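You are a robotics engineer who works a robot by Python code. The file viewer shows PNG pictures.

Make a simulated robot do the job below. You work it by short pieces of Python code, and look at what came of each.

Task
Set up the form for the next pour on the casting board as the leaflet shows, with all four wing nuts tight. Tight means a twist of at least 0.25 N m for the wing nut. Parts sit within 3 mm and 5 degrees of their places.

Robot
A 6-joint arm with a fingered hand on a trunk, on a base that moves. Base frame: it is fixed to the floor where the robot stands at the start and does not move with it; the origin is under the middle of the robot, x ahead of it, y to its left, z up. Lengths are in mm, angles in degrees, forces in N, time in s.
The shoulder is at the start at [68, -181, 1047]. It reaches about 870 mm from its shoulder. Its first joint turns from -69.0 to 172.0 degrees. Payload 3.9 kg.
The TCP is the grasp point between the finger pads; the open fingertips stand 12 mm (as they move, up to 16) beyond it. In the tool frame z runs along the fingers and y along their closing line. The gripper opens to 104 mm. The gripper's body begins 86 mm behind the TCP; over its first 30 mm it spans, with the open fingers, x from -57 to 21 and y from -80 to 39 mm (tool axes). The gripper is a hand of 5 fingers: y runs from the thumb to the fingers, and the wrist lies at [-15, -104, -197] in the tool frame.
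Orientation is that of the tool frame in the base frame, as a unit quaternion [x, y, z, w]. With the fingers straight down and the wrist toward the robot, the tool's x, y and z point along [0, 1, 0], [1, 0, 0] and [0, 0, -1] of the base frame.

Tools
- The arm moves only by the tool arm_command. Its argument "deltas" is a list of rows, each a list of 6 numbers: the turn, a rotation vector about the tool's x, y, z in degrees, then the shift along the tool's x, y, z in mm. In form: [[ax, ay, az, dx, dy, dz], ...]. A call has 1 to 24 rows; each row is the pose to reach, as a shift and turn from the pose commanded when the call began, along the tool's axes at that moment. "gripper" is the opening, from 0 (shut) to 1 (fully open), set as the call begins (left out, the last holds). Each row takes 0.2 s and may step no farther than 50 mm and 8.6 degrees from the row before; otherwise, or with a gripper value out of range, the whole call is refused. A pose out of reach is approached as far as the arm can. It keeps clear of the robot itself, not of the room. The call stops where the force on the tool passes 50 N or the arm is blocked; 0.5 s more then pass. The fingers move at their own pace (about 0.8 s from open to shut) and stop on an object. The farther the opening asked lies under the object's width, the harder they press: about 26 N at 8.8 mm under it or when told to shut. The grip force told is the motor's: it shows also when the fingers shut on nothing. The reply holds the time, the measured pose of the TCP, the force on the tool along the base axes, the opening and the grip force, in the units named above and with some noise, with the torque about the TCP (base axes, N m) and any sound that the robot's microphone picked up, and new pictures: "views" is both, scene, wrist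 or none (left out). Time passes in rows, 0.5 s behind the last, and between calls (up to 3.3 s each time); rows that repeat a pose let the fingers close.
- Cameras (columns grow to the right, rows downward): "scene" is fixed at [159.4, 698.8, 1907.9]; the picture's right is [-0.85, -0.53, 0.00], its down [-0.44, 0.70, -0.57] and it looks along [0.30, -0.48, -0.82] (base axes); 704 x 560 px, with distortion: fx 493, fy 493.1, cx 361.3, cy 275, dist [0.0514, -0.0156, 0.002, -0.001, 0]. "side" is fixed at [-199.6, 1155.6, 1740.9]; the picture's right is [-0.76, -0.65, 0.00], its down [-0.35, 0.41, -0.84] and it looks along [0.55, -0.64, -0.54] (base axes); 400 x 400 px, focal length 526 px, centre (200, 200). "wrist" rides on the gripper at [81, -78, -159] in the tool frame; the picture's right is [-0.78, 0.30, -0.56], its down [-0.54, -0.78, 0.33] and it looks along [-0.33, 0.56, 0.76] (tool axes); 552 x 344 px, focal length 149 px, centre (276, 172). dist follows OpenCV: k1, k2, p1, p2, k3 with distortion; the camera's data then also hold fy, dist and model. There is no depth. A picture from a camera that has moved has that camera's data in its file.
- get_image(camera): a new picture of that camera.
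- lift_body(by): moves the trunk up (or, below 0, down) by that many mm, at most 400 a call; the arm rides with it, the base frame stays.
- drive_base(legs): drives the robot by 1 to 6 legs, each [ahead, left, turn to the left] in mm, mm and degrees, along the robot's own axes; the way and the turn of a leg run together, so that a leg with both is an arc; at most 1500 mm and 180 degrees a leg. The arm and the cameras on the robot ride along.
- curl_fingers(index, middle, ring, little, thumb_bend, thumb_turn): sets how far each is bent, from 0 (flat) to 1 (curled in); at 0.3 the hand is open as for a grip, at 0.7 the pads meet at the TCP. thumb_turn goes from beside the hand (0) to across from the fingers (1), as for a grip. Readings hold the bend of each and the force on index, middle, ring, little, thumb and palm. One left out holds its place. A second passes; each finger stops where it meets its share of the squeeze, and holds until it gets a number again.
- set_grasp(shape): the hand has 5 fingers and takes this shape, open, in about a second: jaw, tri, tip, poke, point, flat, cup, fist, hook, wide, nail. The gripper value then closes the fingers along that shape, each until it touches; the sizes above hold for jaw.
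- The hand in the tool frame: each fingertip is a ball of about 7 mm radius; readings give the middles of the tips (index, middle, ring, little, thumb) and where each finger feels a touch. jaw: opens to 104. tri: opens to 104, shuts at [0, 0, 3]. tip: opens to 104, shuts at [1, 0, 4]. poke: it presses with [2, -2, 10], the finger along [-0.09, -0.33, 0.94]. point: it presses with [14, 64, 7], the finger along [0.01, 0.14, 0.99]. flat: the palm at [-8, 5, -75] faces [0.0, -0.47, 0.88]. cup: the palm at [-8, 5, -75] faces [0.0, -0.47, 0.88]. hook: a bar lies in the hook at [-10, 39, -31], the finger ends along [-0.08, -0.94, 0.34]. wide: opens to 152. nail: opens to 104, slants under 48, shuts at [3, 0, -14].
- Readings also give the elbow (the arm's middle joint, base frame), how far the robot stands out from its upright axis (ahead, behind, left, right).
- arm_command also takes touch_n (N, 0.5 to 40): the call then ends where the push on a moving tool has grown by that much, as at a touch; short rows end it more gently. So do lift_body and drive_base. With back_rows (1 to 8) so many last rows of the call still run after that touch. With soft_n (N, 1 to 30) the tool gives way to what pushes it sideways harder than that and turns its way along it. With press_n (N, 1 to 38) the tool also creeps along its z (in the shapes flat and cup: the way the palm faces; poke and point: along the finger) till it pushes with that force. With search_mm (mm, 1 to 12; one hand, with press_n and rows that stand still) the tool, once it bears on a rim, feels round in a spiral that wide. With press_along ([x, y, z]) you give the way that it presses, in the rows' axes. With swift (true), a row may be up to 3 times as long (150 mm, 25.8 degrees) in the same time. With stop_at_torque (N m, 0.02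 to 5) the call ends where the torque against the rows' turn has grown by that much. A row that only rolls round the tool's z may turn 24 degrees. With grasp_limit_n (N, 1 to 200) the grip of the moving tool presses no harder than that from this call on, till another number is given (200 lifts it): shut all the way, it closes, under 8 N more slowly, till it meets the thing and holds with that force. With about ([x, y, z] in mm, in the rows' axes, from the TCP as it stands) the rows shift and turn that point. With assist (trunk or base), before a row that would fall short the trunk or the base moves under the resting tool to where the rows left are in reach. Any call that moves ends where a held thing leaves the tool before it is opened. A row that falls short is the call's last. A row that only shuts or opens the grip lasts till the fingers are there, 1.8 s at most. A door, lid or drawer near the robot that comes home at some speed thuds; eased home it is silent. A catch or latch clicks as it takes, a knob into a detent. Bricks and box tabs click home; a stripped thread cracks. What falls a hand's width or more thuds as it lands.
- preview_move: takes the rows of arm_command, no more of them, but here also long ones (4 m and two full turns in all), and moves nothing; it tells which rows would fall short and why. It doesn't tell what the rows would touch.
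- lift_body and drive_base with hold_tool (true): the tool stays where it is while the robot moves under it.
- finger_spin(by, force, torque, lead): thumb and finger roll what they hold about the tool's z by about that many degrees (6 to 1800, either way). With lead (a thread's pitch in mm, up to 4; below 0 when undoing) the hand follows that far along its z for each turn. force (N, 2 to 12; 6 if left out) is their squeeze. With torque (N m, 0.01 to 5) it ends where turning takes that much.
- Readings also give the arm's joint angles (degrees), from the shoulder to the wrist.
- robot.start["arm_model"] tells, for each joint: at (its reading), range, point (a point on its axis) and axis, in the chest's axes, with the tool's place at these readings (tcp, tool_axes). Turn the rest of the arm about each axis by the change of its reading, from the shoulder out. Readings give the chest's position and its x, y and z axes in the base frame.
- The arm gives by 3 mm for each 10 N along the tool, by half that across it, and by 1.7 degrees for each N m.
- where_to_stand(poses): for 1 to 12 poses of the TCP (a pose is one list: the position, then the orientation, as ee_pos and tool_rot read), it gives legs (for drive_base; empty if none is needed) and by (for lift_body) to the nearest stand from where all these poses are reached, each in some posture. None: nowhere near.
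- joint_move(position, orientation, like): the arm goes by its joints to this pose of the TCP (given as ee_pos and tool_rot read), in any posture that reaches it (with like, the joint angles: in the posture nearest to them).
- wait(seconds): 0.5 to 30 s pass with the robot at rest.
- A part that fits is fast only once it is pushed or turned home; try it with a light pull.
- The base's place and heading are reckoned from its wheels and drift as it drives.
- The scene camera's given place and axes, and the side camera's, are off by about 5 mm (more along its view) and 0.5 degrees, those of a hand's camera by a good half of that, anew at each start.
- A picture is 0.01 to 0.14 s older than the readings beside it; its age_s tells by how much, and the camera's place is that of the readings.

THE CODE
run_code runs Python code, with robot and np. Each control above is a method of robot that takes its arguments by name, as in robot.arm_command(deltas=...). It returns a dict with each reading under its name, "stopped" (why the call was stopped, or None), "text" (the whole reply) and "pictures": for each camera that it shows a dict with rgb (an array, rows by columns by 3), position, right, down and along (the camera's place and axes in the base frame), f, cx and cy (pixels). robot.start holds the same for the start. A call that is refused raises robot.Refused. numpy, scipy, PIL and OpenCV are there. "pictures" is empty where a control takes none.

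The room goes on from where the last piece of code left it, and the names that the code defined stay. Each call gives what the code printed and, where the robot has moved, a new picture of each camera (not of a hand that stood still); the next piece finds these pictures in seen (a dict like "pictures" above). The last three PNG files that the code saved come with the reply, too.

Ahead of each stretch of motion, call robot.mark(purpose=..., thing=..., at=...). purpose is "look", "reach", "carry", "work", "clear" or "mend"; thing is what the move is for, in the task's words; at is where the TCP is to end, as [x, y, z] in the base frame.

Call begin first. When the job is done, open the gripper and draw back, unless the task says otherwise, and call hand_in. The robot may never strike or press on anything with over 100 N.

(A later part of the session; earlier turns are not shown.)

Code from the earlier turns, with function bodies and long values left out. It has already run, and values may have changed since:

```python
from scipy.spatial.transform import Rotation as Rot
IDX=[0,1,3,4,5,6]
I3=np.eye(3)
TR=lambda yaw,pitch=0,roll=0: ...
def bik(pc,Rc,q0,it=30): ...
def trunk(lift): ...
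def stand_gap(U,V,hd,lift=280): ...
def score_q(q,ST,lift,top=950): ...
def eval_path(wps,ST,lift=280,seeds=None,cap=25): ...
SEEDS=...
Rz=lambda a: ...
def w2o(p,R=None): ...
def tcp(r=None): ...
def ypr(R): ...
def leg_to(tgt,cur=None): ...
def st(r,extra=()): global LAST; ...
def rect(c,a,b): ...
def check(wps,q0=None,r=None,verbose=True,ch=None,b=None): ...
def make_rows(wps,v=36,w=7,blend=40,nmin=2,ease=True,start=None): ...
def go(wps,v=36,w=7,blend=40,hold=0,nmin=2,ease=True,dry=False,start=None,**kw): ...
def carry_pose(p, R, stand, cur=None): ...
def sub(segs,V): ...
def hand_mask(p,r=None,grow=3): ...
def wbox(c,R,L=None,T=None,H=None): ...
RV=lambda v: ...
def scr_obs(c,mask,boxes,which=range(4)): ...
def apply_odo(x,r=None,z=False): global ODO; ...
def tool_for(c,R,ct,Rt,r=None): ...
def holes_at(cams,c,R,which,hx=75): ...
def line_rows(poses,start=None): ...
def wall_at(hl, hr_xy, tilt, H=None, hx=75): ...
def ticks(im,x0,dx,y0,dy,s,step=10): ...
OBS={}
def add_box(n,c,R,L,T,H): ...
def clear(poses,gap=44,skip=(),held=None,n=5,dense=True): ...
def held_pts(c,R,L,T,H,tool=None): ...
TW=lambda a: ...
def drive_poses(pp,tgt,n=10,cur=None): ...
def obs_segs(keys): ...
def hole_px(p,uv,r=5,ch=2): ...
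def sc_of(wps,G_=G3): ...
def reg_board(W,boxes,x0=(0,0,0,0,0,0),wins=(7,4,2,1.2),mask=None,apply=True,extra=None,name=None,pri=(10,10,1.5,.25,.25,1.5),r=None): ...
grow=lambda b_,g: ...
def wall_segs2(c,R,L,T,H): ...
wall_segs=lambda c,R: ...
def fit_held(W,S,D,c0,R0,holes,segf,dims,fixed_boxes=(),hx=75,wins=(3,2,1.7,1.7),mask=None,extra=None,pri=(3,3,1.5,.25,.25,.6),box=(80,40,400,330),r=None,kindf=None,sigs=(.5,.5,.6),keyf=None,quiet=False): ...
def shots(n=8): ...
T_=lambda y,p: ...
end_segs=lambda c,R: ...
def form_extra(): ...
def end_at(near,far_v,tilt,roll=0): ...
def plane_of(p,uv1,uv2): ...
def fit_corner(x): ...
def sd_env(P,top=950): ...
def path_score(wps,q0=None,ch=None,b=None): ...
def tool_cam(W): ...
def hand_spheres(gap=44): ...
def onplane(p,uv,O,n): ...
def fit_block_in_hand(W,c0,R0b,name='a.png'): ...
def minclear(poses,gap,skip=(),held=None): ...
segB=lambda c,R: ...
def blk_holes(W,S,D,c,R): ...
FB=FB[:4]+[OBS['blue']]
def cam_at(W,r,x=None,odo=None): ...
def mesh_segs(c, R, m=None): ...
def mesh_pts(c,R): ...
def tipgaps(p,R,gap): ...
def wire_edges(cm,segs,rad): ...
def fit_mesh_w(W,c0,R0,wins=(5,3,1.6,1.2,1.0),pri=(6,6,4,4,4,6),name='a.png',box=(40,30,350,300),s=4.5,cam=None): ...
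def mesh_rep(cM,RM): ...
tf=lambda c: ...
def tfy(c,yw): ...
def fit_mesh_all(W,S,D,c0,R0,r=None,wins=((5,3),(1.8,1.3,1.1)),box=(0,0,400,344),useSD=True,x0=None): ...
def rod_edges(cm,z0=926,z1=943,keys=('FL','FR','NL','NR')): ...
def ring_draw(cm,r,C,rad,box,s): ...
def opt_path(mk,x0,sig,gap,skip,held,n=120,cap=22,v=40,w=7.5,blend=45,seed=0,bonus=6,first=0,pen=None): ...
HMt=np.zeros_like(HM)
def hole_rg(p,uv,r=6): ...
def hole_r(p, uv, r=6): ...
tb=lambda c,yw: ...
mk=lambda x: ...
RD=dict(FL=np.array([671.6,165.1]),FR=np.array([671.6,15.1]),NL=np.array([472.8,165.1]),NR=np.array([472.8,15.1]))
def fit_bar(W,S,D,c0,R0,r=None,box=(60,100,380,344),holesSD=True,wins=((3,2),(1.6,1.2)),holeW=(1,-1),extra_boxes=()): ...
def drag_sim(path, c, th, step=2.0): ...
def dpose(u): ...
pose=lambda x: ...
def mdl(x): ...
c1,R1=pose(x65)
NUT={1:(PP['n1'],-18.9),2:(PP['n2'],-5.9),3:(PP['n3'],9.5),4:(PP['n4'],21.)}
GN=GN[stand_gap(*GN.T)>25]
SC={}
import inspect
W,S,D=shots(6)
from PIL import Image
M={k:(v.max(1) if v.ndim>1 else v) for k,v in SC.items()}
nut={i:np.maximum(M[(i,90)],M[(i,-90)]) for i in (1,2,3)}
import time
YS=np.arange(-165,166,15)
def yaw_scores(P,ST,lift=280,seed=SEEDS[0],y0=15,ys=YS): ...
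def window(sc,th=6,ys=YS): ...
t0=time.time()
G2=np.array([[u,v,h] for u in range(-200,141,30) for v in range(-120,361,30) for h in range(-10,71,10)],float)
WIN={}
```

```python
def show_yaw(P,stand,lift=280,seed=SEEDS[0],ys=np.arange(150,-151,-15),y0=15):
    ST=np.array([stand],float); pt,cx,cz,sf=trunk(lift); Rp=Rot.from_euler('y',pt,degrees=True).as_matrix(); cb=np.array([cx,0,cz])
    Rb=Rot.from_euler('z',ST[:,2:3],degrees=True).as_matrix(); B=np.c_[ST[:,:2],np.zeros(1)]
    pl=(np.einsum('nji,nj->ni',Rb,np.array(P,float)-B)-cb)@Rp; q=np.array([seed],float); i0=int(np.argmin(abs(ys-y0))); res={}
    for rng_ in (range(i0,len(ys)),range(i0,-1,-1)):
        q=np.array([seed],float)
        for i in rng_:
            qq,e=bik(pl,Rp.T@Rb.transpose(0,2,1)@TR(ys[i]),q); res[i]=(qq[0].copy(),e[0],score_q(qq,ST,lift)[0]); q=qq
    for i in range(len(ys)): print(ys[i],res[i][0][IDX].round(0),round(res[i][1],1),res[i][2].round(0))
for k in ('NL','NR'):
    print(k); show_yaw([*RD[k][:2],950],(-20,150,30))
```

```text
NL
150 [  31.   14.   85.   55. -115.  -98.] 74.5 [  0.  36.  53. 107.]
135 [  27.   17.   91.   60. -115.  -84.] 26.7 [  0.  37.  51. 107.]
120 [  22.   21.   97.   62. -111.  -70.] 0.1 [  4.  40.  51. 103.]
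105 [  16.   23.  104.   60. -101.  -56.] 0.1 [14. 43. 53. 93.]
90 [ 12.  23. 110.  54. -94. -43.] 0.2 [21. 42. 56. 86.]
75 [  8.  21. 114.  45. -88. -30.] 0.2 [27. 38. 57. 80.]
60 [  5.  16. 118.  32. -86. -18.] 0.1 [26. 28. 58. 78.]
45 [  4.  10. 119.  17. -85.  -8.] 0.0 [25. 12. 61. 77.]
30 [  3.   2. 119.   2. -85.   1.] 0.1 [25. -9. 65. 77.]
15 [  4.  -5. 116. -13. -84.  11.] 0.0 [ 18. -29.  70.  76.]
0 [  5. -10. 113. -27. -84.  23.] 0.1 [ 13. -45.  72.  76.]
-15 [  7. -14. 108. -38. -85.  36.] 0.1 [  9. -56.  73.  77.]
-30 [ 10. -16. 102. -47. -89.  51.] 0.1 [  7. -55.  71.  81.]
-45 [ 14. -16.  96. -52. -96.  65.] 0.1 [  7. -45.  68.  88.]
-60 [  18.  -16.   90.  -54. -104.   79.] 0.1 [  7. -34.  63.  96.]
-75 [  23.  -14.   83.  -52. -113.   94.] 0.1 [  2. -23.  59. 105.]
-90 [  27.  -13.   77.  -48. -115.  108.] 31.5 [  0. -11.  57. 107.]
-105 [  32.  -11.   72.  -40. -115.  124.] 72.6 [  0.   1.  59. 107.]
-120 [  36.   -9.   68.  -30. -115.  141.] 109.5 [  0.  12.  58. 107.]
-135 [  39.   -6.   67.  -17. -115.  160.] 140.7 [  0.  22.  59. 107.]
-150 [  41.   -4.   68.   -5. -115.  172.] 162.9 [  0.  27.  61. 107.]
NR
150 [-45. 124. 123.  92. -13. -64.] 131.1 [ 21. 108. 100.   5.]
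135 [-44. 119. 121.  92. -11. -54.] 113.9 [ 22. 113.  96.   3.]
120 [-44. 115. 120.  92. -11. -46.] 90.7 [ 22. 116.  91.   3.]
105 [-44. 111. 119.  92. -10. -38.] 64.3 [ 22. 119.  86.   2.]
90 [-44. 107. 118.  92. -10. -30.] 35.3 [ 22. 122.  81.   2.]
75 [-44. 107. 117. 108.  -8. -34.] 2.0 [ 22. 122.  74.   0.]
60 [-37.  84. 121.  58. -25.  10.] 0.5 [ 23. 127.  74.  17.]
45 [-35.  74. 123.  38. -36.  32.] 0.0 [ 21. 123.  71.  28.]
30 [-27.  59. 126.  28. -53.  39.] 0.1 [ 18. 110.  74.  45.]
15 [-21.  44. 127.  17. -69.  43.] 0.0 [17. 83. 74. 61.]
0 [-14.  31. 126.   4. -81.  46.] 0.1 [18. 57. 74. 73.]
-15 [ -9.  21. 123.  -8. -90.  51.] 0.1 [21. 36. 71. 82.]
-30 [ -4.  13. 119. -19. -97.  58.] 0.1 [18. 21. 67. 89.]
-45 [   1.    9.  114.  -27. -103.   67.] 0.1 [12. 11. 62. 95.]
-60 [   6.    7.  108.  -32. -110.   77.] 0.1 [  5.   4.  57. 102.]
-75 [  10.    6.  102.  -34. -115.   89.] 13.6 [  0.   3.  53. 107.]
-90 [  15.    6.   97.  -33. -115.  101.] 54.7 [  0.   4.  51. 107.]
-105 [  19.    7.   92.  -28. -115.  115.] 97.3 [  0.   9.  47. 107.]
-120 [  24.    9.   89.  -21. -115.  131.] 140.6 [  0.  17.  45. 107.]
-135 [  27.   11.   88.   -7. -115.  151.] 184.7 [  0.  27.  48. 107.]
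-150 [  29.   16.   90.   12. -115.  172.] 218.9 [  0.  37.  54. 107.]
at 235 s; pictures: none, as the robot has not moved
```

```python
t0=time.time()
G3=np.array([[u,v,h] for u in range(-240,141,20) for v in range(-160,421,20) for h in range(-15,76,5)],float)
WIN={}
for lift in (280,200):
    G=G3[stand_gap(*G3.T,lift)>25]
    nt={}
    for i in NUT:
        p,th=NUT[i]; 
        for sg in (90,-90):
            if i==4 and sg==90: nt[i,sg]=np.full(len(G),-99.); continue
            nt[i,sg]=eval_path([(np.array([p[0],p[1],970.]),TR(th+sg)),(np.array([p[0],p[1],868.]),TR(th+sg))],G,lift)[0].max(1)
    nn=np.stack([np.maximum(nt[i,90],nt[i,-90]) for i in NUT],1)
    keep=(nn>6).sum(1)>=1; G=G[keep]; nn=nn[keep]; nt={k:v[keep] for k,v in nt.items()}
    wn={}
    for k in RD:
        sc,_=yaw_scores([RD[k][0],RD[k][1],950],G,lift); wn[k]=window(sc)
    WIN[lift]=(G,wn,nt,nn); print(lift,len(G),time.time()-t0)
    for pair in (('NL','NR'),('FL','FR'),('NL','FL'),('NR','FR'),('NL',),('NR','FR','FL')):
        wm=np.min([wn[k][0] for k in pair],0); n2=np.sort(nn,1)[:,-len(pair)]
        print(pair)
        for i in np.argsort(-(wm+np.minimum(n2,12)*.5+np.sum([wn[k][0] for k in pair],0)*.1-1000*(n2<6)))[:4]:
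            print('  ',G[i],'nuts',[(int(nt[j,90][i]),int(nt[j,-90][i])) for j in NUT],{k:(int(wn[k][1][i]),int(wn[k][2][i])) for k in RD})
```

```text
280 2147 9.25295352935791
('NL', 'NR')
   [-140.  -40.   50.] nuts [(-99, -99), (-99, -99), (-99, 18), (-99, 25)] {'FL': (-150, -165), 'FR': (-15, 45), 'NL': (-75, 135), 'NR': (-45, 135)}
   [-140.  -20.   50.] nuts [(-99, -99), (-99, -99), (-99, 17), (-99, 25)] {'FL': (-150, -165), 'FR': (-30, 45), 'NL': (-75, 135), 'NR': (-45, 135)}
   [-140.  -60.   55.] nuts [(22, -99), (-99, -99), (-99, 21), (-99, -99)] {'FL': (-150, -165), 'FR': (-30, 45), 'NL': (-75, 135), 'NR': (-45, 135)}
   [-140.  -80.   55.] nuts [(25, -99), (-99, -99), (-99, 17), (-99, -99)] {'FL': (-150, -165), 'FR': (-15, 45), 'NL': (-60, 135), 'NR': (-45, 135)}
('FL', 'FR')
   [ 60. 320.  20.] nuts [(-99, 9), (-99, 23), (-99, 15), (-99, -99)] {'FL': (-90, 120), 'FR': (-120, 90), 'NL': (0, 120), 'NR': (-150, -165)}
   [ 20. 280.  30.] nuts [(-99, 9), (-99, 25), (-99, -99), (-99, -99)] {'FL': (-105, 105), 'FR': (-120, 90), 'NL': (-15, 45), 'NR': (-150, -165)}
   [  0. 240.  35.] nuts [(-99, 8), (-99, 25), (-99, -99), (-99, -99)] {'FL': (-105, 105), 'FR': (-120, 90), 'NL': (-15, 75), 'NR': (-150, -165)}
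   [ 20. 260.  30.] nuts [(-99, 6), (-99, 23), (-99, -99), (-99, -99)] {'FL': (-105, 105), 'FR': (-120, 90), 'NL': (0, 135), 'NR': (-150, -165)}
('NL', 'FL')
   [-40. 200.  40.] nuts [(-99, 7), (-99, 25), (-99, -99), (-99, -99)] {'FL': (-75, 90), 'FR': (-90, 75), 'NL': (-30, 135), 'NR': (-150, -165)}
   [  0. 280.  30.] nuts [(-99, 10), (-99, 17), (-99, -1), (-99, -99)] {'FL': (-90, 90), 'FR': (-105, 75), 'NL': (-15, 135), 'NR': (-150, -165)}
   [-20. 240.  35.] nuts [(-99, 8), (-99, 24), (-99, -99), (-99, -99)] {'FL': (-90, 90), 'FR': (-105, 75), 'NL': (-15, 135), 'NR': (-150, -165)}
   [ 60. 340.  20.] nuts [(-99, 12), (-99, 19), (-99, -99), (-99, -99)] {'FL': (-90, 105), 'FR': (-120, 75), 'NL': (-15, 120), 'NR': (-150, -165)}
('NR', 'FR')
   [ 20. 220.  20.] nuts [(-99, 4), (-99, 14), (-99, 25), (-99, 18)] {'FL': (-75, 90), 'FR': (-105, 90), 'NL': (-150, -165), 'NR': (-45, 120)}
   [-20. 200.  25.] nuts [(-99, 7), (-99, 16), (-99, 20), (-99, -99)] {'FL': (-60, 75), 'FR': (-90, 75), 'NL': (-150, -165), 'NR': (-60, 120)}
   [ 60. 300.  10.] nuts [(-99, 12), (-99, 15), (-99, 0), (-99, -99)] {'FL': (15, 90), 'FR': (-105, 75), 'NL': (-150, -165), 'NR': (-60, 105)}
   [120. 360.   0.] nuts [(-99, 17), (-99, 8), (-99, -99), (-99, -99)] {'FL': (30, 105), 'FR': (-120, 75), 'NL': (-150, -165), 'NR': (-60, 105)}
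('NL',)
   [-120. -120.   65.] nuts [(-99, -99), (-99, 10), (-99, -99), (-99, -99)] {'FL': (-150, -165), 'FR': (-30, 60), 'NL': (-75, 150), 'NR': (-30, 30)}
   [-100. -140.   65.] nuts [(-99, -99), (-99, 8), (-99, -99), (-99, -99)] {'FL': (-150, -165), 'FR': (-45, 75), 'NL': (-75, 150), 'NR': (-15, 45)}
   [-140.  -40.   50.] nuts [(-99, -99), (-99, -99), (-99, 18), (-99, 25)] {'FL': (-150, -165), 'FR': (-15, 45), 'NL': (-75, 135), 'NR': (-45, 135)}
   [-140.  -20.   50.] nuts [(-99, -99), (-99, -99), (-99, 17), (-99, 25)] {'FL': (-150, -165), 'FR': (-30, 45), 'NL': (-75, 135), 'NR': (-45, 135)}
('NR', 'FR', 'FL')
   [ 20. 220.  20.] nuts [(-99, 4), (-99, 14), (-99, 25), (-99, 18)] {'FL': (-75, 90), 'FR': (-105, 90), 'NL': (-150, -165), 'NR': (-45, 120)}
   [  0. 180.  25.] nuts [(-99, 1), (-99, 11), (-99, 25), (-99, 25)] {'FL': (-75, 90), 'FR': (-90, 90), 'NL': (-150, -165), 'NR': (-30, 120)}
   [-20. 140.  30.] nuts [(25, -99), (-99, 8), (-99, 23), (-99, 25)] {'FL': (-60, 90), 'FR': (-90, 90), 'NL': (-150, -165), 'NR': (-30, 120)}
   [  0. 240.  20.] nuts [(-99, 8), (-99, 11), (-99, 7), (-99, -99)] {'FL': (-75, 75), 'FR': (-90, 75), 'NL': (-150, -165), 'NR': (-60, 120)}
200 2343 21.036094427108765
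('NL', 'NR')
   [-140. -140.   45.] nuts [(21, -99), (22, -99), (-99, 1), (-99, 9)] {'FL': (-150, -165), 'FR': (0, 45), 'NL': (-45, 120), 'NR': (-45, 120)}
   [-180.  -60.   50.] nuts [(-99, -99), (-99, -99), (-99, 12), (-99, 25)] {'FL': (-150, -165), 'FR': (-15, 30), 'NL': (-75, 120), 'NR': (-30, 120)}
   [-140. -120.   50.] nuts [(12, -99), (17, -99), (-99, 1), (-99, -99)] {'FL': (-150, -165), 'FR': (-15, 60), 'NL': (-60, 135), 'NR': (-30, 120)}
   [-140.  -80.   45.] nuts [(25, -99), (-99, -99), (-99, 4), (-99, 19)] {'FL': (-150, -165), 'FR': (-30, 45), 'NL': (-60, 135), 'NR': (-30, 120)}
('FL', 'FR')
   [ 20. 200.  15.] nuts [(19, -99), (-99, 2), (-99, 14), (-99, 25)] {'FL': (-90, 105), 'FR': (-90, 105), 'NL': (-150, -165), 'NR': (30, 60)}
   [  0. 280.  20.] nuts [(-99, 1), (-99, 13), (-99, 25), (-99, -1)] {'FL': (-90, 105), 'FR': (-105, 75), 'NL': (15, 105), 'NR': (-150, -165)}
   [ 20. 320.  15.] nuts [(-99, 6), (-99, 18), (-99, 17), (-99, -99)] {'FL': (-90, 105), 'FR': (-105, 75), 'NL': (15, 105), 'NR': (-150, -165)}
   [  0. 300.  20.] nuts [(-99, 4), (-99, 16), (-99, 22), (-99, -99)] {'FL': (-90, 105), 'FR': (-105, 75), 'NL': (0, 105), 'NR': (-150, -165)}
('NL', 'FL')
   [-80. 200.  35.] nuts [(-99, 2), (-99, 12), (-99, 25), (-99, 7)] {'FL': (-75, 75), 'FR': (-90, 75), 'NL': (-15, 120), 'NR': (-150, -165)}
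   [-60. 240.  30.] nuts [(-99, 4), (-99, 15), (-99, 20), (-99, -99)] {'FL': (-75, 75), 'FR': (-90, 60), 'NL': (-15, 120), 'NR': (-150, -165)}
   [-40. 220.  30.] nuts [(-99, -99), (-99, 9), (-99, 25), (-99, -99)] {'FL': (-90, 90), 'FR': (-105, 75), 'NL': (0, 120), 'NR': (-150, -165)}
   [-40. 280.  25.] nuts [(-99, 8), (-99, 14), (-99, -1), (-99, -99)] {'FL': (-90, 90), 'FR': (-90, 60), 'NL': (-15, 105), 'NR': (-150, -165)}
('NR', 'FR')
   [ 60. 340.   0.] nuts [(-99, 12), (-99, 16), (-99, -1), (-99, -99)] {'FL': (-105, 90), 'FR': (-105, 75), 'NL': (-150, -165), 'NR': (-45, 90)}
   [-20. 220.  15.] nuts [(-99, 3), (-99, 12), (-99, 23), (-99, 18)] {'FL': (-75, 75), 'FR': (-90, 75), 'NL': (-150, -165), 'NR': (-30, 105)}
   [-80. 100.  30.] nuts [(25, -99), (-99, 3), (-99, 13), (-99, 25)] {'FL': (-45, 60), 'FR': (-75, 75), 'NL': (-150, -165), 'NR': (-30, 105)}
   [-60. 140.  25.] nuts [(21, -99), (-99, 5), (-99, 16), (-99, 25)] {'FL': (-45, 75), 'FR': (-75, 75), 'NL': (-150, -165), 'NR': (-30, 105)}
('NL',)
   [-180.  -80.   55.] nuts [(25, -99), (-99, 0), (-99, 13), (-99, -99)] {'FL': (-150, -165), 'FR': (-15, 30), 'NL': (-75, 135), 'NR': (-15, 60)}
   [-160.  -80.   50.] nuts [(25, -99), (-99, 1), (-99, 7), (-99, -99)] {'FL': (-150, -165), 'FR': (-15, 45), 'NL': (-75, 135), 'NR': (-15, 120)}
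   [-140.  -60.   40.] nuts [(25, -99), (-99, 3), (-99, 7), (-99, 16)] {'FL': (-150, -165), 'FR': (-15, 45), 'NL': (-60, 135), 'NR': (-30, 105)}
   [-140. -120.   50.] nuts [(12, -99), (17, -99), (-99, 1), (-99, -99)] {'FL': (-150, -165), 'FR': (-15, 60), 'NL': (-60, 135), 'NR': (-30, 120)}
('NR', 'FR', 'FL')
   [-20. 220.  15.] nuts [(-99, 3), (-99, 12), (-99, 23), (-99, 18)] {'FL': (-75, 75), 'FR': (-90, 75), 'NL': (-150, -165), 'NR': (-30, 105)}
   [  0. 280.  10.] nuts [(-99, 9), (-99, 17), (-99, 11), (-99, -99)] {'FL': (-75, 90), 'FR': (-90, 60), 'NL': (-150, -165), 'NR': (-45, 90)}
   [-40. 180.  20.] nuts [(-99, 0), (-99, 8), (-99, 19), (-99, 25)] {'FL': (-60, 75), 'FR': (-75, 75), 'NL': (-150, -165), 'NR': (-30, 105)}
   [  0. 200.  15.] nuts [(15, -99), (-99, 5), (-99, 17), (-99, 25)] {'FL': (-75, 90), 'FR': (-105, 90), 'NL': (-150, -165), 'NR': (-15, 105)}
at 235 s; pictures: none, as the robot has not moved
```

```python
GA=np.array([[u,v,h] for u in range(-80,61,10) for v in range(80,261,10) for h in range(16,42,2)],float); GA=GA[stand_gap(*GA.T)>25]
A_=lambda *a: np.array(a,float)
def rodp(k,z): return A_(RD[k][0],RD[k][1],z)
def nutp(i,z): return A_(NUT[i][0][0],NUT[i][0][1],z)
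t0=time.time()
E={}
E['bar']=eval_path([(A_(572,15,1010),TR(90)),(A_(572,15,936),TR(90))],GA,seeds=SEEDS[:3])[0].max(1)
E['n1']=eval_path([(A_(572,15,936),TR(90)),(A_(572,10,980),TR(90)),(nutp(1,970),TR(71)),(nutp(1,868),TR(71)),(nutp(1,970),TR(71)),(rodp('FR',985),TR(80)),(rodp('FR',950),TR(80)),(rodp('FR',945),TR(0)),(rodp('FR',945),TR(-80))],GA,seeds=SEEDS[:3])[0].max(1)
E['n4']=eval_path([(rodp('FR',985),TR(-30)),(nutp(4,970),TR(-69)),(nutp(4,868),TR(-69)),(nutp(4,970),TR(-69)),(A_(680,-100,990),TR(0)),(rodp('FL',985),TR(75)),(rodp('FL',950),TR(75)),(rodp('FL',945),TR(0)),(rodp('FL',945),TR(-55))],GA,seeds=SEEDS[:3])[0].max(1)
E['n3']=eval_path([(nutp(3,868),TR(-80)),(nutp(3,970),TR(-80)),(A_(620,-120,990),TR(10)),(rodp('NR',985),TR(100)),(rodp('NR',950),TR(100)),(rodp('NR',945),TR(30)),(rodp('NR',945),TR(-30))],GA,seeds=SEEDS[:3])[0].max(1)
print(time.time()-t0,{k:(v>5).sum() for k,v in E.items()})
for ks in (['bar','n1','n4','n3'],['bar','n1','n4'],['bar','n1','n3'],['bar','n1'],['bar','n4','n3']):
    m=np.min([E[k] for k in ks],0); print(ks)
    for i in np.argsort(-m)[:4]: print('  ',GA[i],{k:round(v[i]) for k,v in E.items()})
```

```text
8.066541194915771 {'bar': np.int64(3110), 'n1': np.int64(725), 'n4': np.int64(373), 'n3': np.int64(200)}
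['bar', 'n1', 'n4', 'n3']
   [-20. 150.  28.] {'bar': 22, 'n1': 20, 'n4': 18, 'n3': 13}
   [-10. 160.  26.] {'bar': 21, 'n1': 20, 'n4': 20, 'n3': 9}
   [-30. 130.  30.] {'bar': 23, 'n1': 16, 'n4': 9, 'n3': 11}
   [ 20. 190.  22.] {'bar': 20, 'n1': 18, 'n4': 9, 'n3': 6}
['bar', 'n1', 'n4']
   [-20. 150.  30.] {'bar': 25, 'n1': 20, 'n4': 22, 'n3': -99}
   [-10. 140.  28.] {'bar': 23, 'n1': 20, 'n4': 20, 'n3': -99}
   [-10. 160.  26.] {'bar': 21, 'n1': 20, 'n4': 20, 'n3': 9}
   [-10. 150.  28.] {'bar': 24, 'n1': 20, 'n4': 21, 'n3': -99}
['bar', 'n1', 'n3']
   [-20. 150.  28.] {'bar': 22, 'n1': 20, 'n4': 18, 'n3': 13}
   [-30. 130.  30.] {'bar': 23, 'n1': 16, 'n4': 9, 'n3': 11}
   [-10. 160.  26.] {'bar': 21, 'n1': 20, 'n4': 20, 'n3': 9}
   [-40. 110.  32.] {'bar': 24, 'n1': 7, 'n4': -99, 'n3': 9}
['bar', 'n1']
   [-30. 140.  32.] {'bar': 25, 'n1': 21, 'n4': 18, 'n3': -99}
   [-40. 130.  36.] {'bar': 25, 'n1': 21, 'n4': -99, 'n3': -99}
   [-20. 120.  30.] {'bar': 24, 'n1': 21, 'n4': 12, 'n3': -99}
   [-20. 130.  30.] {'bar': 25, 'n1': 21, 'n4': 16, 'n3': -99}
['bar', 'n4', 'n3']
   [-20. 170.  26.] {'bar': 20, 'n1': -99, 'n4': 19, 'n3': 18}
   [-20. 180.  26.] {'bar': 20, 'n1': -99, 'n4': 18, 'n3': 20}
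   [-30. 170.  28.] {'bar': 22, 'n1': -99, 'n4': 17, 'n3': 20}
   [  0. 190.  24.] {'bar': 20, 'n1': -99, 'n4': 18, 'n3': 17}
at 235 s; pictures: none, as the robot has not moved
```

```python
SA=A_(-20,150,28)
p0,R0=tcp(); print(p0,ypr(R0),c1,np.degrees(np.arctan2(R1[1,0],R1[0,0])))
HB=held_pts(c1,R1,250,30,10.6)
tp,tR=tool_for(c1,R1,A_(572.2,15.1,1000),Rz(180)); print(tp,ypr(tR))
cp=carry_pose(tp,tR,SA); print('carry',cp[0],ypr(cp[1]),'leg',leg_to(SA))
dp=drive_poses(cp,SA,12); print(np.array([np.r_[p,ypr(R)[0]] for p,R in dp]).round(0))
clear(dp,24,('bar2',),HB)
mk=lambda x:[(p0+[0,0,12],R0),(p0+[x[0],x[1],x[2]],TR(17.5+x[3])),(A_(x[4],x[5],x[6]),TR(x[7])),cp]
wps=opt_path(mk,[-25,30,45,3,820,400,975,55],[10,10,8,4,20,20,10,8],24,('bar2','table','stand'),HB,n=80,v=36,w=7.5,first=0,cap=25)
go(wps,v=36,w=7.5,blend=45,dry=True)
rows,poses=make_rows(wps,36,7.5,45,2,True,None); clear([tcp()]+poses,24,('bar2',),HB)
print(np.array([np.r_[p,ypr(R)[0]] for p,R in poses]).round(0))
```

```text
[982.13 297.98 861.9 ] [17.46 -0.07 -0.32] [982.6  298.61 860.08] 107.2239855988794
[ 572.67   14.45 1001.82] [90.24 -0.07 -0.32]
carry [ 745.23  515.39 1001.82] [122.71  -0.07  -0.32] leg [-253.96880348670967, 18.76559985769996, -32.472275386925496]
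  least gap of the base 35
[[ 745.  515. 1002.  123.]
 [ 742.  466. 1002.  120.]
 [ 735.  418. 1002.  117.]
 [ 727.  370. 1002.  114.]
 [ 716.  322. 1002.  111.]
 [ 702.  276. 1002.  108.]
 [ 686.  229. 1002.  105.]
 [ 668.  184. 1002.  102.]
 [ 648.  140. 1002.   99.]
 [ 625.   97. 1002.   96.]
 [ 600.   55. 1002.   93.]
 [ 573.   14. 1002.   90.]]
  clear: [('rodFL', 43, 'held'), ('rodFR', 43, 'held'), ('rodNR', 43, 'held'), ('bar1', 56, 'held'), ('wF', 67, 'held')]
[-37.99  43.73  45.99  13.47 808.77 412.62 970.85  66.06] (np.float64(22.3), (np.float64(9.678544450272511), 'back'), 16)
  check: joint margin 22, self 178 mm, room 49 mm, |q6| 31 end q [ 23.  45.  88.  77. -93. -57.]
  preview: every row is in reach 16 rows
  clear: [('table', -1, 'held'), ('back', 10, [-42, 36, -40]), ('roomB', 25, [-42, 36, -40]), ('stand', 34, 'held'), ('leaflet', 41, [-15, -104, -197])]
[[ 977.  304.  878.   19.]
 [ 957.  327.  896.   26.]
 [ 933.  347.  913.   34.]
 [ 905.  362.  926.   41.]
 [ 876.  377.  940.   49.]
 [ 847.  392.  953.   56.]
 [ 822.  407.  965.   63.]
 [ 805.  421.  973.   71.]
 [ 795.  435.  978.   78.]
 [ 787.  448.  982.   86.]
 [ 778.  462.  986.   93.]
 [ 770.  475.  990.  100.]
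 [ 762.  489.  994.  108.]
 [ 754.  502.  998.  115.]
 [ 748.  511. 1001.  120.]
 [ 745.  515. 1002.  123.]]
at 235 s; pictures: scene, wrist, side
```

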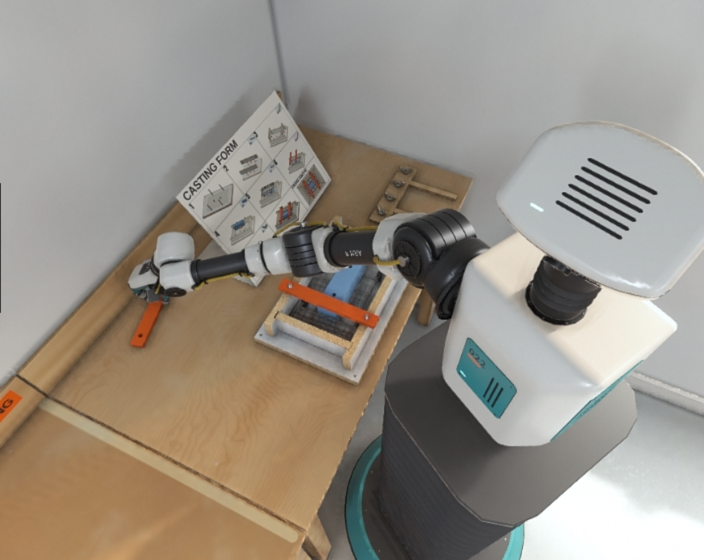

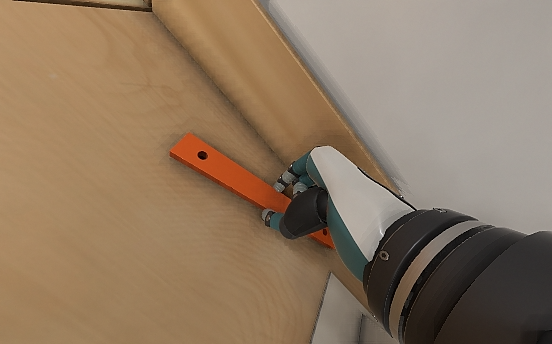

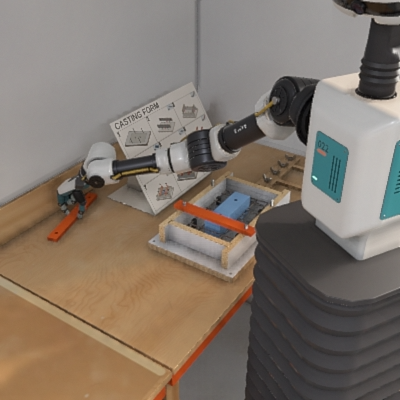

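```python
robot.mark(purpose='carry',thing='second orange clamp bar',at=w2o(A_(572.6,14.5,936.4)).tolist())
rows,poses=make_rows(wps,32,7,45,2,True,None)
poses=[(p0+[0,0,4],R0)]+poses
rows=line_rows(poses); print(len(rows)); check([tcp()]+poses)
r=st(robot.arm_command(deltas=rows))
```

```text
19
  check: joint margin 22, self 178 mm, room 49 mm, |q6| 31 end q [ 23.  45.  88.  77. -93. -57.]
stop: None | t 239.6 | tcp [ 746.6  516.5 1001.9] ypr [122.5    0.07  -0.15] | F [0.5, -1.0, -1.8] M [0.01, 0.0, 0.0] | gap 23.1 grip 19.9 [18.3, 0.1, 0.1, 0.0, 18.3, 0.0] | q [23.4, 44.9, 0.0, 88.6, 76.9, -93.0, -55.9] | base [172.5 311.5  60.5]
    touch : [[0.4, 14.9, 4.3], None, None, None, [0.2, -15.3, 3.3]]
    joints allow a turn about the tool's z of : [160.0, -30.0]
at 240 s; pictures: scene, wrist, side
```

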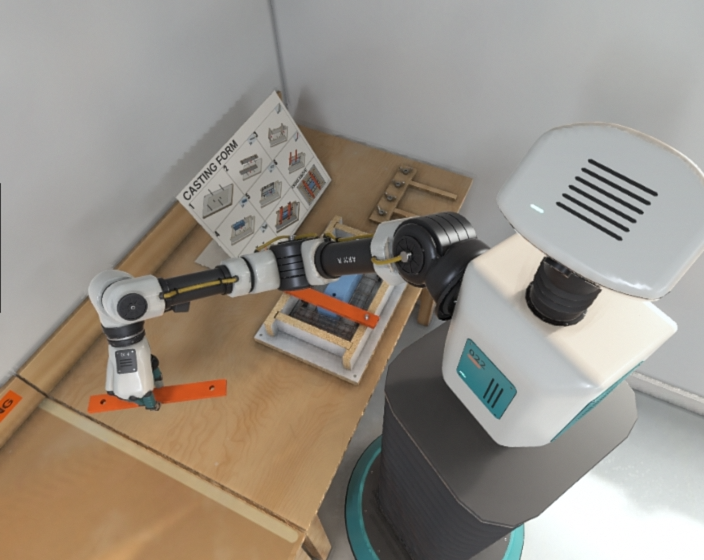

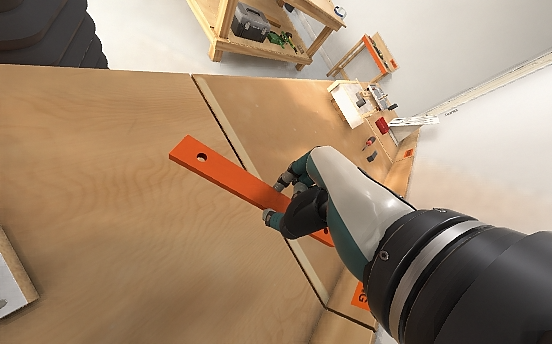

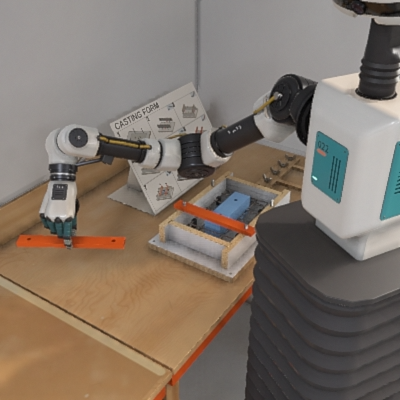

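```python
Tb=(R0.T@(c1-p0),R0.T@R1)
dp=drive_poses(tcp(),SA,12); clear(dp,24,('bar2',),HB)
r=st(robot.drive_base(legs=[leg_to(SA)]))
OBS.pop('bar2',None)
W,S,D=shots(8)
Image.fromarray(W['rgb']).resize((1380,860),Image.LANCZOS).save('w.png')
```

```text
least gap of the base 35
  clear: [('rodFR', 43, 'held'), ('rodFL', 43, 'held'), ('rodNR', 44, 'held'), ('bar1', 56, 'held'), ('leaflet', 66, 'held')]
stop: None | t 242.2 | tcp [ 574.6    9.9 1000.9] ypr [89.41 -0.02 -0.34] | F [-0.2, -0.2, 0.4] M [-0.01, 0.02, 0.02] | gap 23.1 grip 20.2 [18.2, 0.1, 0.0, 0.0, 18.3, 0.0] | q [23.2, 45.0, 0.0, 88.5, 77.3, -92.6, -56.1] | base [-22.6 148.3  27.5]
    touch : [[0.3, 15.3, 3.7], None, None, None, [-0.1, -15.0, 3.1]]
at 242 s; pictures: scene, wrist, side, w.png
```

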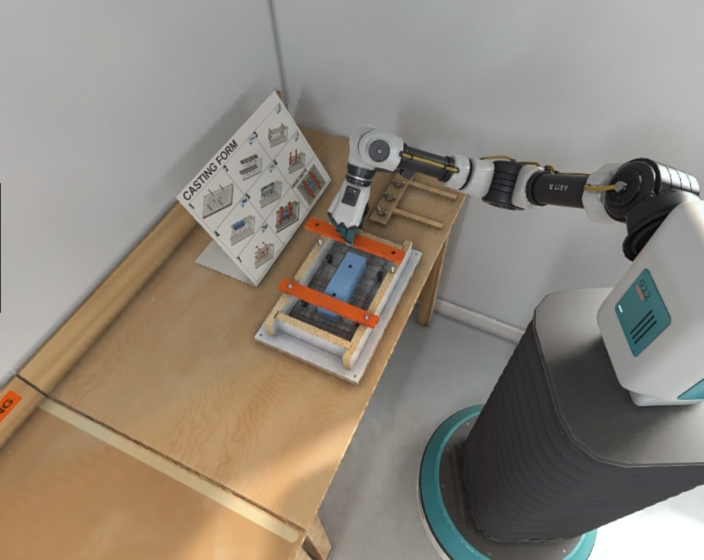

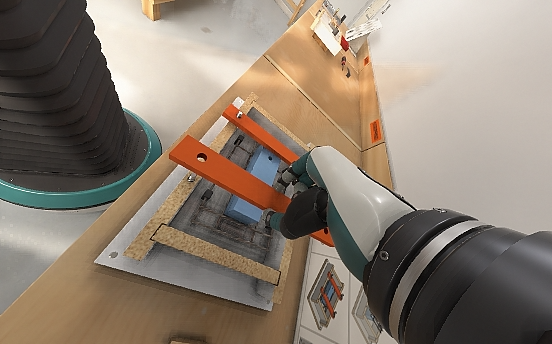

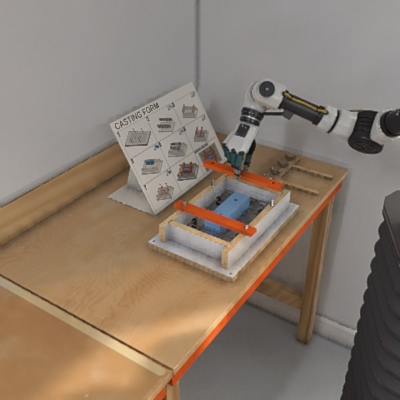

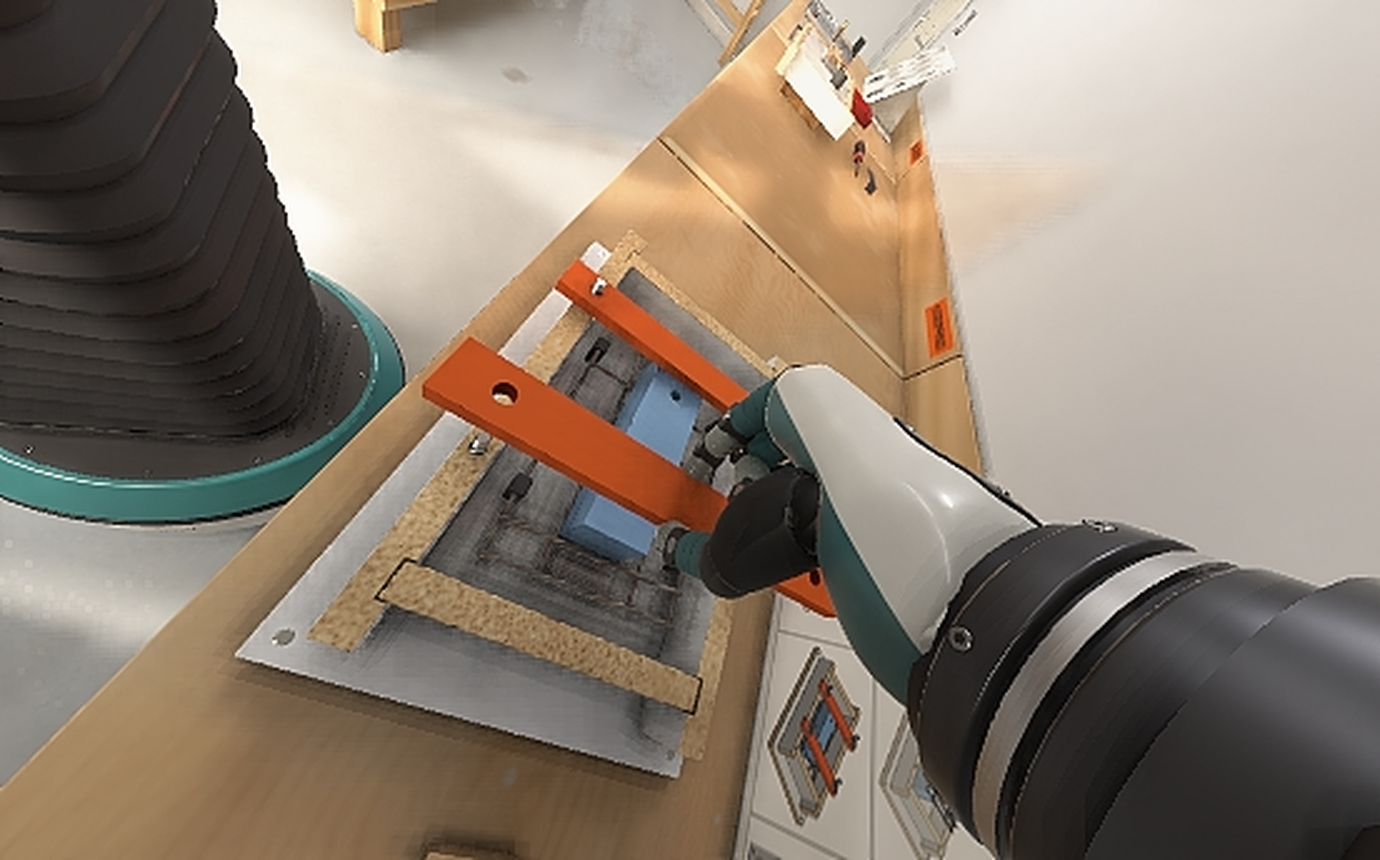

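```python
import linecache,dis
print(fit_bar.__code__.co_filename,fit_bar.__code__.co_firstlineno)
L=linecache.getlines(fit_bar.__code__.co_filename); print(len(L))
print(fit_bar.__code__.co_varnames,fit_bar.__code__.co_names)
ins=list(dis.get_instructions(fit_bar)); print([(i.opname,i.argrepr) for i in ins[-14:]])
print(len(FB),[np.round(b[0]).tolist() for b in FB])
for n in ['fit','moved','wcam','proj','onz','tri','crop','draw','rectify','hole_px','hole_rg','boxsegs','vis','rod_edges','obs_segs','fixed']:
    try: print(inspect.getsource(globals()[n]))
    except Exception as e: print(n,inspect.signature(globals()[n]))
```

```text
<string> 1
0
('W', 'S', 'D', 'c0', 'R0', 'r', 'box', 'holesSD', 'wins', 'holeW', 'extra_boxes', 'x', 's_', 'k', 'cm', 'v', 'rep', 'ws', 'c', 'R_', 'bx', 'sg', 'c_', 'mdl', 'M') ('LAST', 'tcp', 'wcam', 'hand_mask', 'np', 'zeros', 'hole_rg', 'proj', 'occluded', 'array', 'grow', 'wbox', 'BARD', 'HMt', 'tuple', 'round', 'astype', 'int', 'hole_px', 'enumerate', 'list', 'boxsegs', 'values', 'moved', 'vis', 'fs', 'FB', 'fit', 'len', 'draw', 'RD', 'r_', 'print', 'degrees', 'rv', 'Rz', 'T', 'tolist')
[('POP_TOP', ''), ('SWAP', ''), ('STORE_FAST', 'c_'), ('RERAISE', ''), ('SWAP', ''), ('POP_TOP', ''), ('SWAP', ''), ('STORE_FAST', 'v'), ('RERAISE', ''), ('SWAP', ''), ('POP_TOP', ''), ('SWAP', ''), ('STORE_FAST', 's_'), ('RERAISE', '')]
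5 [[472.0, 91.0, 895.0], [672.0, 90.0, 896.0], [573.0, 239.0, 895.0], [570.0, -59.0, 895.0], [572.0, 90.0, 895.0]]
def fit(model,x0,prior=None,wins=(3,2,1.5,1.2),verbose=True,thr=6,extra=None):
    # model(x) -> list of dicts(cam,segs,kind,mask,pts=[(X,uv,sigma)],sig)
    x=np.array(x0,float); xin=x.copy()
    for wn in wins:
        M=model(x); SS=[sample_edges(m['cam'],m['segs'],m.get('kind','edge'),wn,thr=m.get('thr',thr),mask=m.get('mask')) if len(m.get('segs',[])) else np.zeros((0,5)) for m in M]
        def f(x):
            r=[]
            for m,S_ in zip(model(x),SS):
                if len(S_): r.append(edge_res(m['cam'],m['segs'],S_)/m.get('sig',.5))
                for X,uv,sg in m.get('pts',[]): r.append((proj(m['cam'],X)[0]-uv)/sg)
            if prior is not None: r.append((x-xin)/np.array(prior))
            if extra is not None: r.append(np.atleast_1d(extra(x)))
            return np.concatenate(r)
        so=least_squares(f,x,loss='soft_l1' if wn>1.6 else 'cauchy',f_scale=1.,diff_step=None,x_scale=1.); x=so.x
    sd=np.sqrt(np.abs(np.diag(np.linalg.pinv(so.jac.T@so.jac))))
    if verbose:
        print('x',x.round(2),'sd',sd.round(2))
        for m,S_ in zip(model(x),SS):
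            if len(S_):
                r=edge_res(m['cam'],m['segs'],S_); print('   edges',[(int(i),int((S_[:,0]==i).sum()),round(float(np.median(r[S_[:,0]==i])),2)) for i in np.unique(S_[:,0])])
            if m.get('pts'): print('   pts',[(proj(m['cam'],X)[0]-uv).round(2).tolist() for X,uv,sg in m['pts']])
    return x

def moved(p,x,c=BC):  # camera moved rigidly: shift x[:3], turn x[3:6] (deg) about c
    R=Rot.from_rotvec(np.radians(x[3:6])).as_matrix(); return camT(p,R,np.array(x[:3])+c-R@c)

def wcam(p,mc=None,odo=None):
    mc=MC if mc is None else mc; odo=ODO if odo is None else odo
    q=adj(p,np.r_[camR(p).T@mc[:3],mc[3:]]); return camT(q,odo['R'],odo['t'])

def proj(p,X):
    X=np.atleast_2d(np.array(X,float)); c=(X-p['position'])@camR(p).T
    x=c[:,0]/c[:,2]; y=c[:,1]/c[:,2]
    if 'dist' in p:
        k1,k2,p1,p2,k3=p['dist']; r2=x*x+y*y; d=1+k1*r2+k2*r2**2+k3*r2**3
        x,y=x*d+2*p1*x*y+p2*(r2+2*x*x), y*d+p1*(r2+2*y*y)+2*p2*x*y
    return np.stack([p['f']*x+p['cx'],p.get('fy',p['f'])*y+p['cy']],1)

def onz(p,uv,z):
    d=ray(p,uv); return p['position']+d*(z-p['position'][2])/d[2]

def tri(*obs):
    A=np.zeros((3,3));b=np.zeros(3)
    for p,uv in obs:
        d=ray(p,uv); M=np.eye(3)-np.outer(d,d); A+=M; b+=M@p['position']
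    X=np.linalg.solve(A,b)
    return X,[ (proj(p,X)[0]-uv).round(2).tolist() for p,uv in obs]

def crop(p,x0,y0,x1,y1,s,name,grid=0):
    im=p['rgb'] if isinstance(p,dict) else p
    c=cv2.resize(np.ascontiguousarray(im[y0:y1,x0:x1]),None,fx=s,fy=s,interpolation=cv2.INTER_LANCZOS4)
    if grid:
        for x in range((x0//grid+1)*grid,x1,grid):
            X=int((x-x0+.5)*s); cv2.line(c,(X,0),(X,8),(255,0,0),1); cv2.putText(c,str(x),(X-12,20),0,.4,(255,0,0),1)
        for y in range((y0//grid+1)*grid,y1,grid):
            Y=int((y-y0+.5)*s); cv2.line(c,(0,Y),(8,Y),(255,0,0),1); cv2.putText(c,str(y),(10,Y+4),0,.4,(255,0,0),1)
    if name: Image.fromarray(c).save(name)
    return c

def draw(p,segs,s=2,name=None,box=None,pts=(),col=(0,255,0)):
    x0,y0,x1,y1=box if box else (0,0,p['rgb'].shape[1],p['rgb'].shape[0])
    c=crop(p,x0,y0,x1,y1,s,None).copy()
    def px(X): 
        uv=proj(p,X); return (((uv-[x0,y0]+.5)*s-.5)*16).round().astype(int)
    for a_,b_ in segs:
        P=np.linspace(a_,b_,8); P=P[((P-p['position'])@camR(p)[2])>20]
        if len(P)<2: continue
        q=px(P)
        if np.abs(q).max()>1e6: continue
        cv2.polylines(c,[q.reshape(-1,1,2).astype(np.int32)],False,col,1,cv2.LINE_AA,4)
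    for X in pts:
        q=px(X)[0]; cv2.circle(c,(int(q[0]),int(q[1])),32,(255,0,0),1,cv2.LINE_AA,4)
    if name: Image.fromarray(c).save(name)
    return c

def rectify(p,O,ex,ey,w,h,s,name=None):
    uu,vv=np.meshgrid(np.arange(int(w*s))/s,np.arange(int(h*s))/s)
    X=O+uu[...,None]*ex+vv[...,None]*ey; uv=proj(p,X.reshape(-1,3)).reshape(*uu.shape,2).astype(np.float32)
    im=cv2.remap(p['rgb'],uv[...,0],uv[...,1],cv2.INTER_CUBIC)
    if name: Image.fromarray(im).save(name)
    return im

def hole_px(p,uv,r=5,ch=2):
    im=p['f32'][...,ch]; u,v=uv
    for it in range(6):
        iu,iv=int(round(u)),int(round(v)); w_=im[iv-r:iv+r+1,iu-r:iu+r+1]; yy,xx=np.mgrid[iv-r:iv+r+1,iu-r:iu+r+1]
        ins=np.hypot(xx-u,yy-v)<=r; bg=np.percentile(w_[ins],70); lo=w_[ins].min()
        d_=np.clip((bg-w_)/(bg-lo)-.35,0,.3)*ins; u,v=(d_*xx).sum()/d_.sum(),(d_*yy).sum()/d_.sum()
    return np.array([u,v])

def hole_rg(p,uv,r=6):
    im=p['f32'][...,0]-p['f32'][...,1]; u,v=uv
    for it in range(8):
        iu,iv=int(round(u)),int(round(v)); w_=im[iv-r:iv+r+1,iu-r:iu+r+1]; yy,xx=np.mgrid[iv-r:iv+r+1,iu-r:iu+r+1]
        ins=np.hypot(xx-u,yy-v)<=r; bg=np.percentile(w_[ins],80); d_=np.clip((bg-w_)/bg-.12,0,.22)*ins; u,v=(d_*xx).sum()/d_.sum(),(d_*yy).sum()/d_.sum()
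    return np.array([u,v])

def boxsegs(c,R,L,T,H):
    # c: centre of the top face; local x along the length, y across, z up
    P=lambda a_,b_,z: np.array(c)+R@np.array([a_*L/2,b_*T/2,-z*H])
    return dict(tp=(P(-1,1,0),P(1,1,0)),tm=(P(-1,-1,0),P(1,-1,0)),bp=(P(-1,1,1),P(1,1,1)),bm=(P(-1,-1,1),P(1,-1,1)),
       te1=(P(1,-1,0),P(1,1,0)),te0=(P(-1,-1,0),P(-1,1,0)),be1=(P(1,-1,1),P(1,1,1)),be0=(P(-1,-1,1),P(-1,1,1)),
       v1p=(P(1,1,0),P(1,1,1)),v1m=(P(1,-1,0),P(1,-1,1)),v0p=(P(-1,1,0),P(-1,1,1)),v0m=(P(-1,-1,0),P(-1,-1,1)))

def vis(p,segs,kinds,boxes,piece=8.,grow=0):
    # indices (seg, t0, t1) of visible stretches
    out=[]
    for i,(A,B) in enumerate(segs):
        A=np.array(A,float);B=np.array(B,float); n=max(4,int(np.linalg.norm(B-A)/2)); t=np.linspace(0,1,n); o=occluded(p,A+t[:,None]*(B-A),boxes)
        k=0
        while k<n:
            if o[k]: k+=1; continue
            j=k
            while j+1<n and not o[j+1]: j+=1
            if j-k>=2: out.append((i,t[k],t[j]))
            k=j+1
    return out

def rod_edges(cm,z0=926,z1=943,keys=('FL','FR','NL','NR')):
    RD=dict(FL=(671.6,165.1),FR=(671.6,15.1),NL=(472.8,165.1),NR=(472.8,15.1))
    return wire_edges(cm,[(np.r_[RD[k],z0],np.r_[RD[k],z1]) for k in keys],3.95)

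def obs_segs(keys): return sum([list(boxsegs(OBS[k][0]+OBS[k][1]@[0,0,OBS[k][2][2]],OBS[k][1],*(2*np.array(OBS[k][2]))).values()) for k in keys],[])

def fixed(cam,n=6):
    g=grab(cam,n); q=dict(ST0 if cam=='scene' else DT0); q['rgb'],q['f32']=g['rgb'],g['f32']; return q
at 242 s; pictures: none, as the robot has not moved
```

```python
p,R=tcp(); cb,Rb=p+R@Tb[0],R@Tb[1]
bar1box=wbox(A_(572.2,165.1,933.3),I3,250,30,10.6)
heldbox=wbox(cb+[0,0,3],Rb,262,42,18)
x=reg_board(W,list(FB)+[bar1box,heldbox],(0,0,0,0,0,0),extra=form_extra(),mask=HMt,apply=False,name='r.png')
```

```text
x [-5.68  5.76  2.43  0.16 -0.51  0.14] sd [0.19 0.39 0.32 0.15 0.08 0.04]
   edges [(0, 1, -0.04), (2, 23, -0.2), (3, 13, -0.31), (4, 3, 0.06), (5, 91, -0.05), (6, 59, 0.0), (7, 14, 0.08), (8, 4, 0.09), (9, 3, -0.28), (10, 48, 0.22), (11, 14, -0.3), (12, 7, -0.41), (13, 23, 0.0), (14, 13, -0.36), (15, 4, -0.47), (16, 10, 0.23), (18, 9, 0.39), (25, 7, -0.0), (27, 7, -0.02), (29, 2, 0.14)]
at 242 s; pictures: r.png
```

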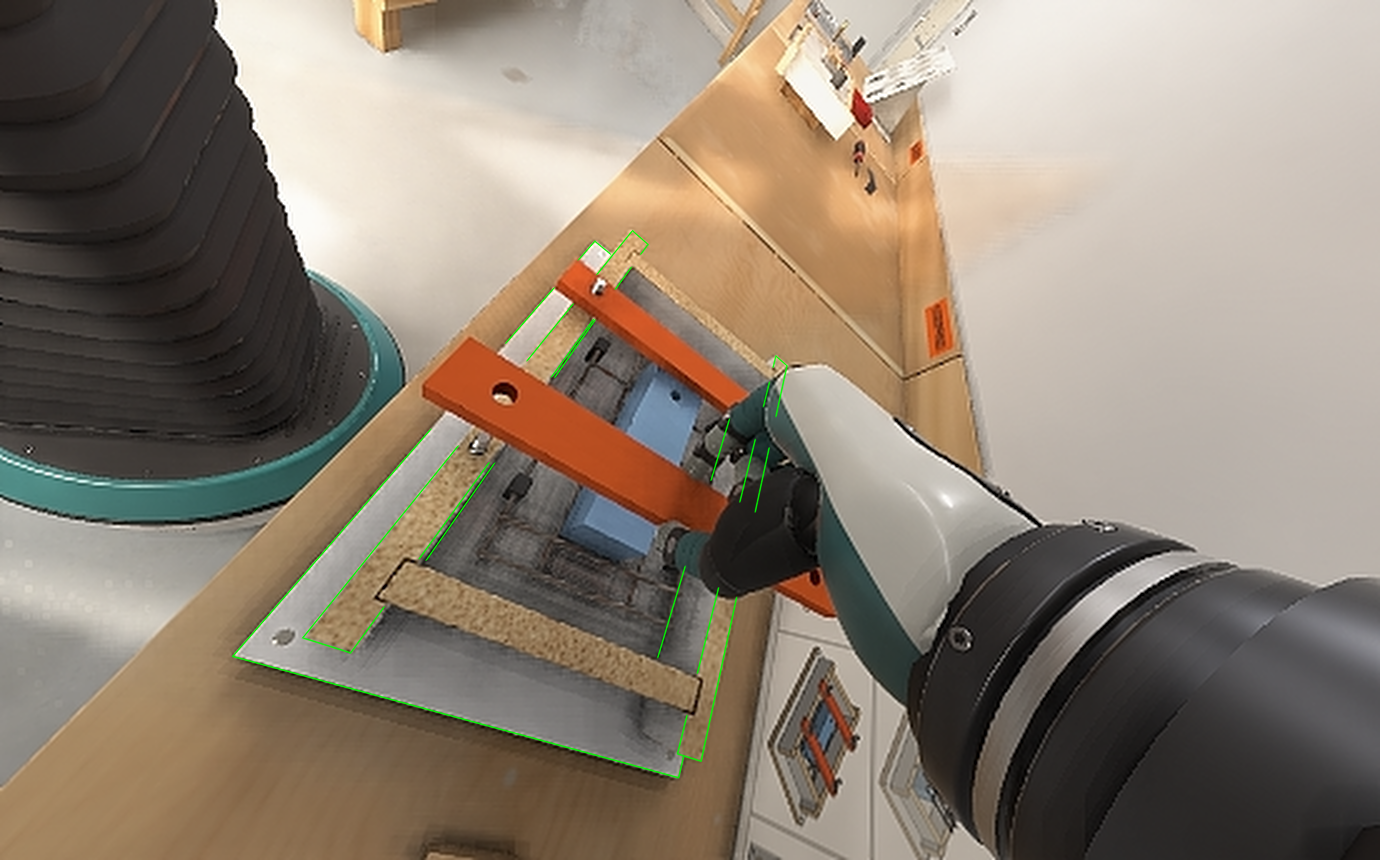

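```python
apply_odo(x)
p,R=tcp(); print(p,ypr(R)); cb,Rb=p+R@Tb[0],R@Tb[1]
out=fit_bar(W,S,D,cb,Rb,extra_boxes=(bar1box,))
print(out)
```

```text
[ 568.95   15.67 1000.9 ] [89.55 -0.02 -0.34]
x [ 0.12  0.33  2.44  0.05 -0.47 -0.    4.26  1.24  0.66 -1.75 -0.65  0.8   0.37] sd [0.18 0.31 0.29 0.12 0.08 0.04 0.41 0.23 0.26 0.56 0.11 0.07 0.23]
   edges [(0, 1, 0.07), (2, 27, -0.2), (3, 14, -0.37), (4, 3, 0.01), (5, 91, -0.04), (6, 63, -0.02), (7, 16, 0.12), (8, 4, 0.14), (9, 4, -0.16), (10, 53, 0.16), (11, 14, -0.24), (12, 7, -0.36), (13, 27, 0.04), (14, 14, -0.34), (15, 5, -0.41), (16, 10, 0.26), (18, 9, 0.56), (25, 7, -0.05), (27, 7, -0.09), (29, 2, -0.02)]
   pts [[-5.22, 6.46]]
   edges [(0, 37, -0.03), (1, 57, -0.01), (2, 60, -0.01), (5, 1, 0.59)]
   pts [[1.32, 0.49], [1.7, 7.5]]
   edges [(0, 30, 0.04), (2, 36, 0.07), (3, 4, 0.55), (4, 4, -0.11), (5, 4, -0.44)]
   pts [[0.13, 0.25], [0.07, 0.05]]
   edges [(0, 25, -0.16), (2, 35, -0.06), (4, 2, 0.1), (5, 2, -0.32)]
   pts [[-2.82, 10.32], [0.81, 6.54]]
bar [572.75  17.56 999.74] [-1.72 -0.61  0.11] holes [[473.4, 17.0, 987.7], [672.4, 17.4, 989.8]]
(array([ 0.12,  0.33,  2.44,  0.05, -0.47, -0.  ,  4.26,  1.24,  0.66, -1.75, -0.65,  0.8 ,  0.37]), array([572.75,  17.56, 999.74]), array([[-1.  ,  0.  , -0.01],
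       [-0.  , -1.  ,  0.03],
       [-0.01,  0.03,  1.  ]]))
at 242 s; pictures: a.png
```

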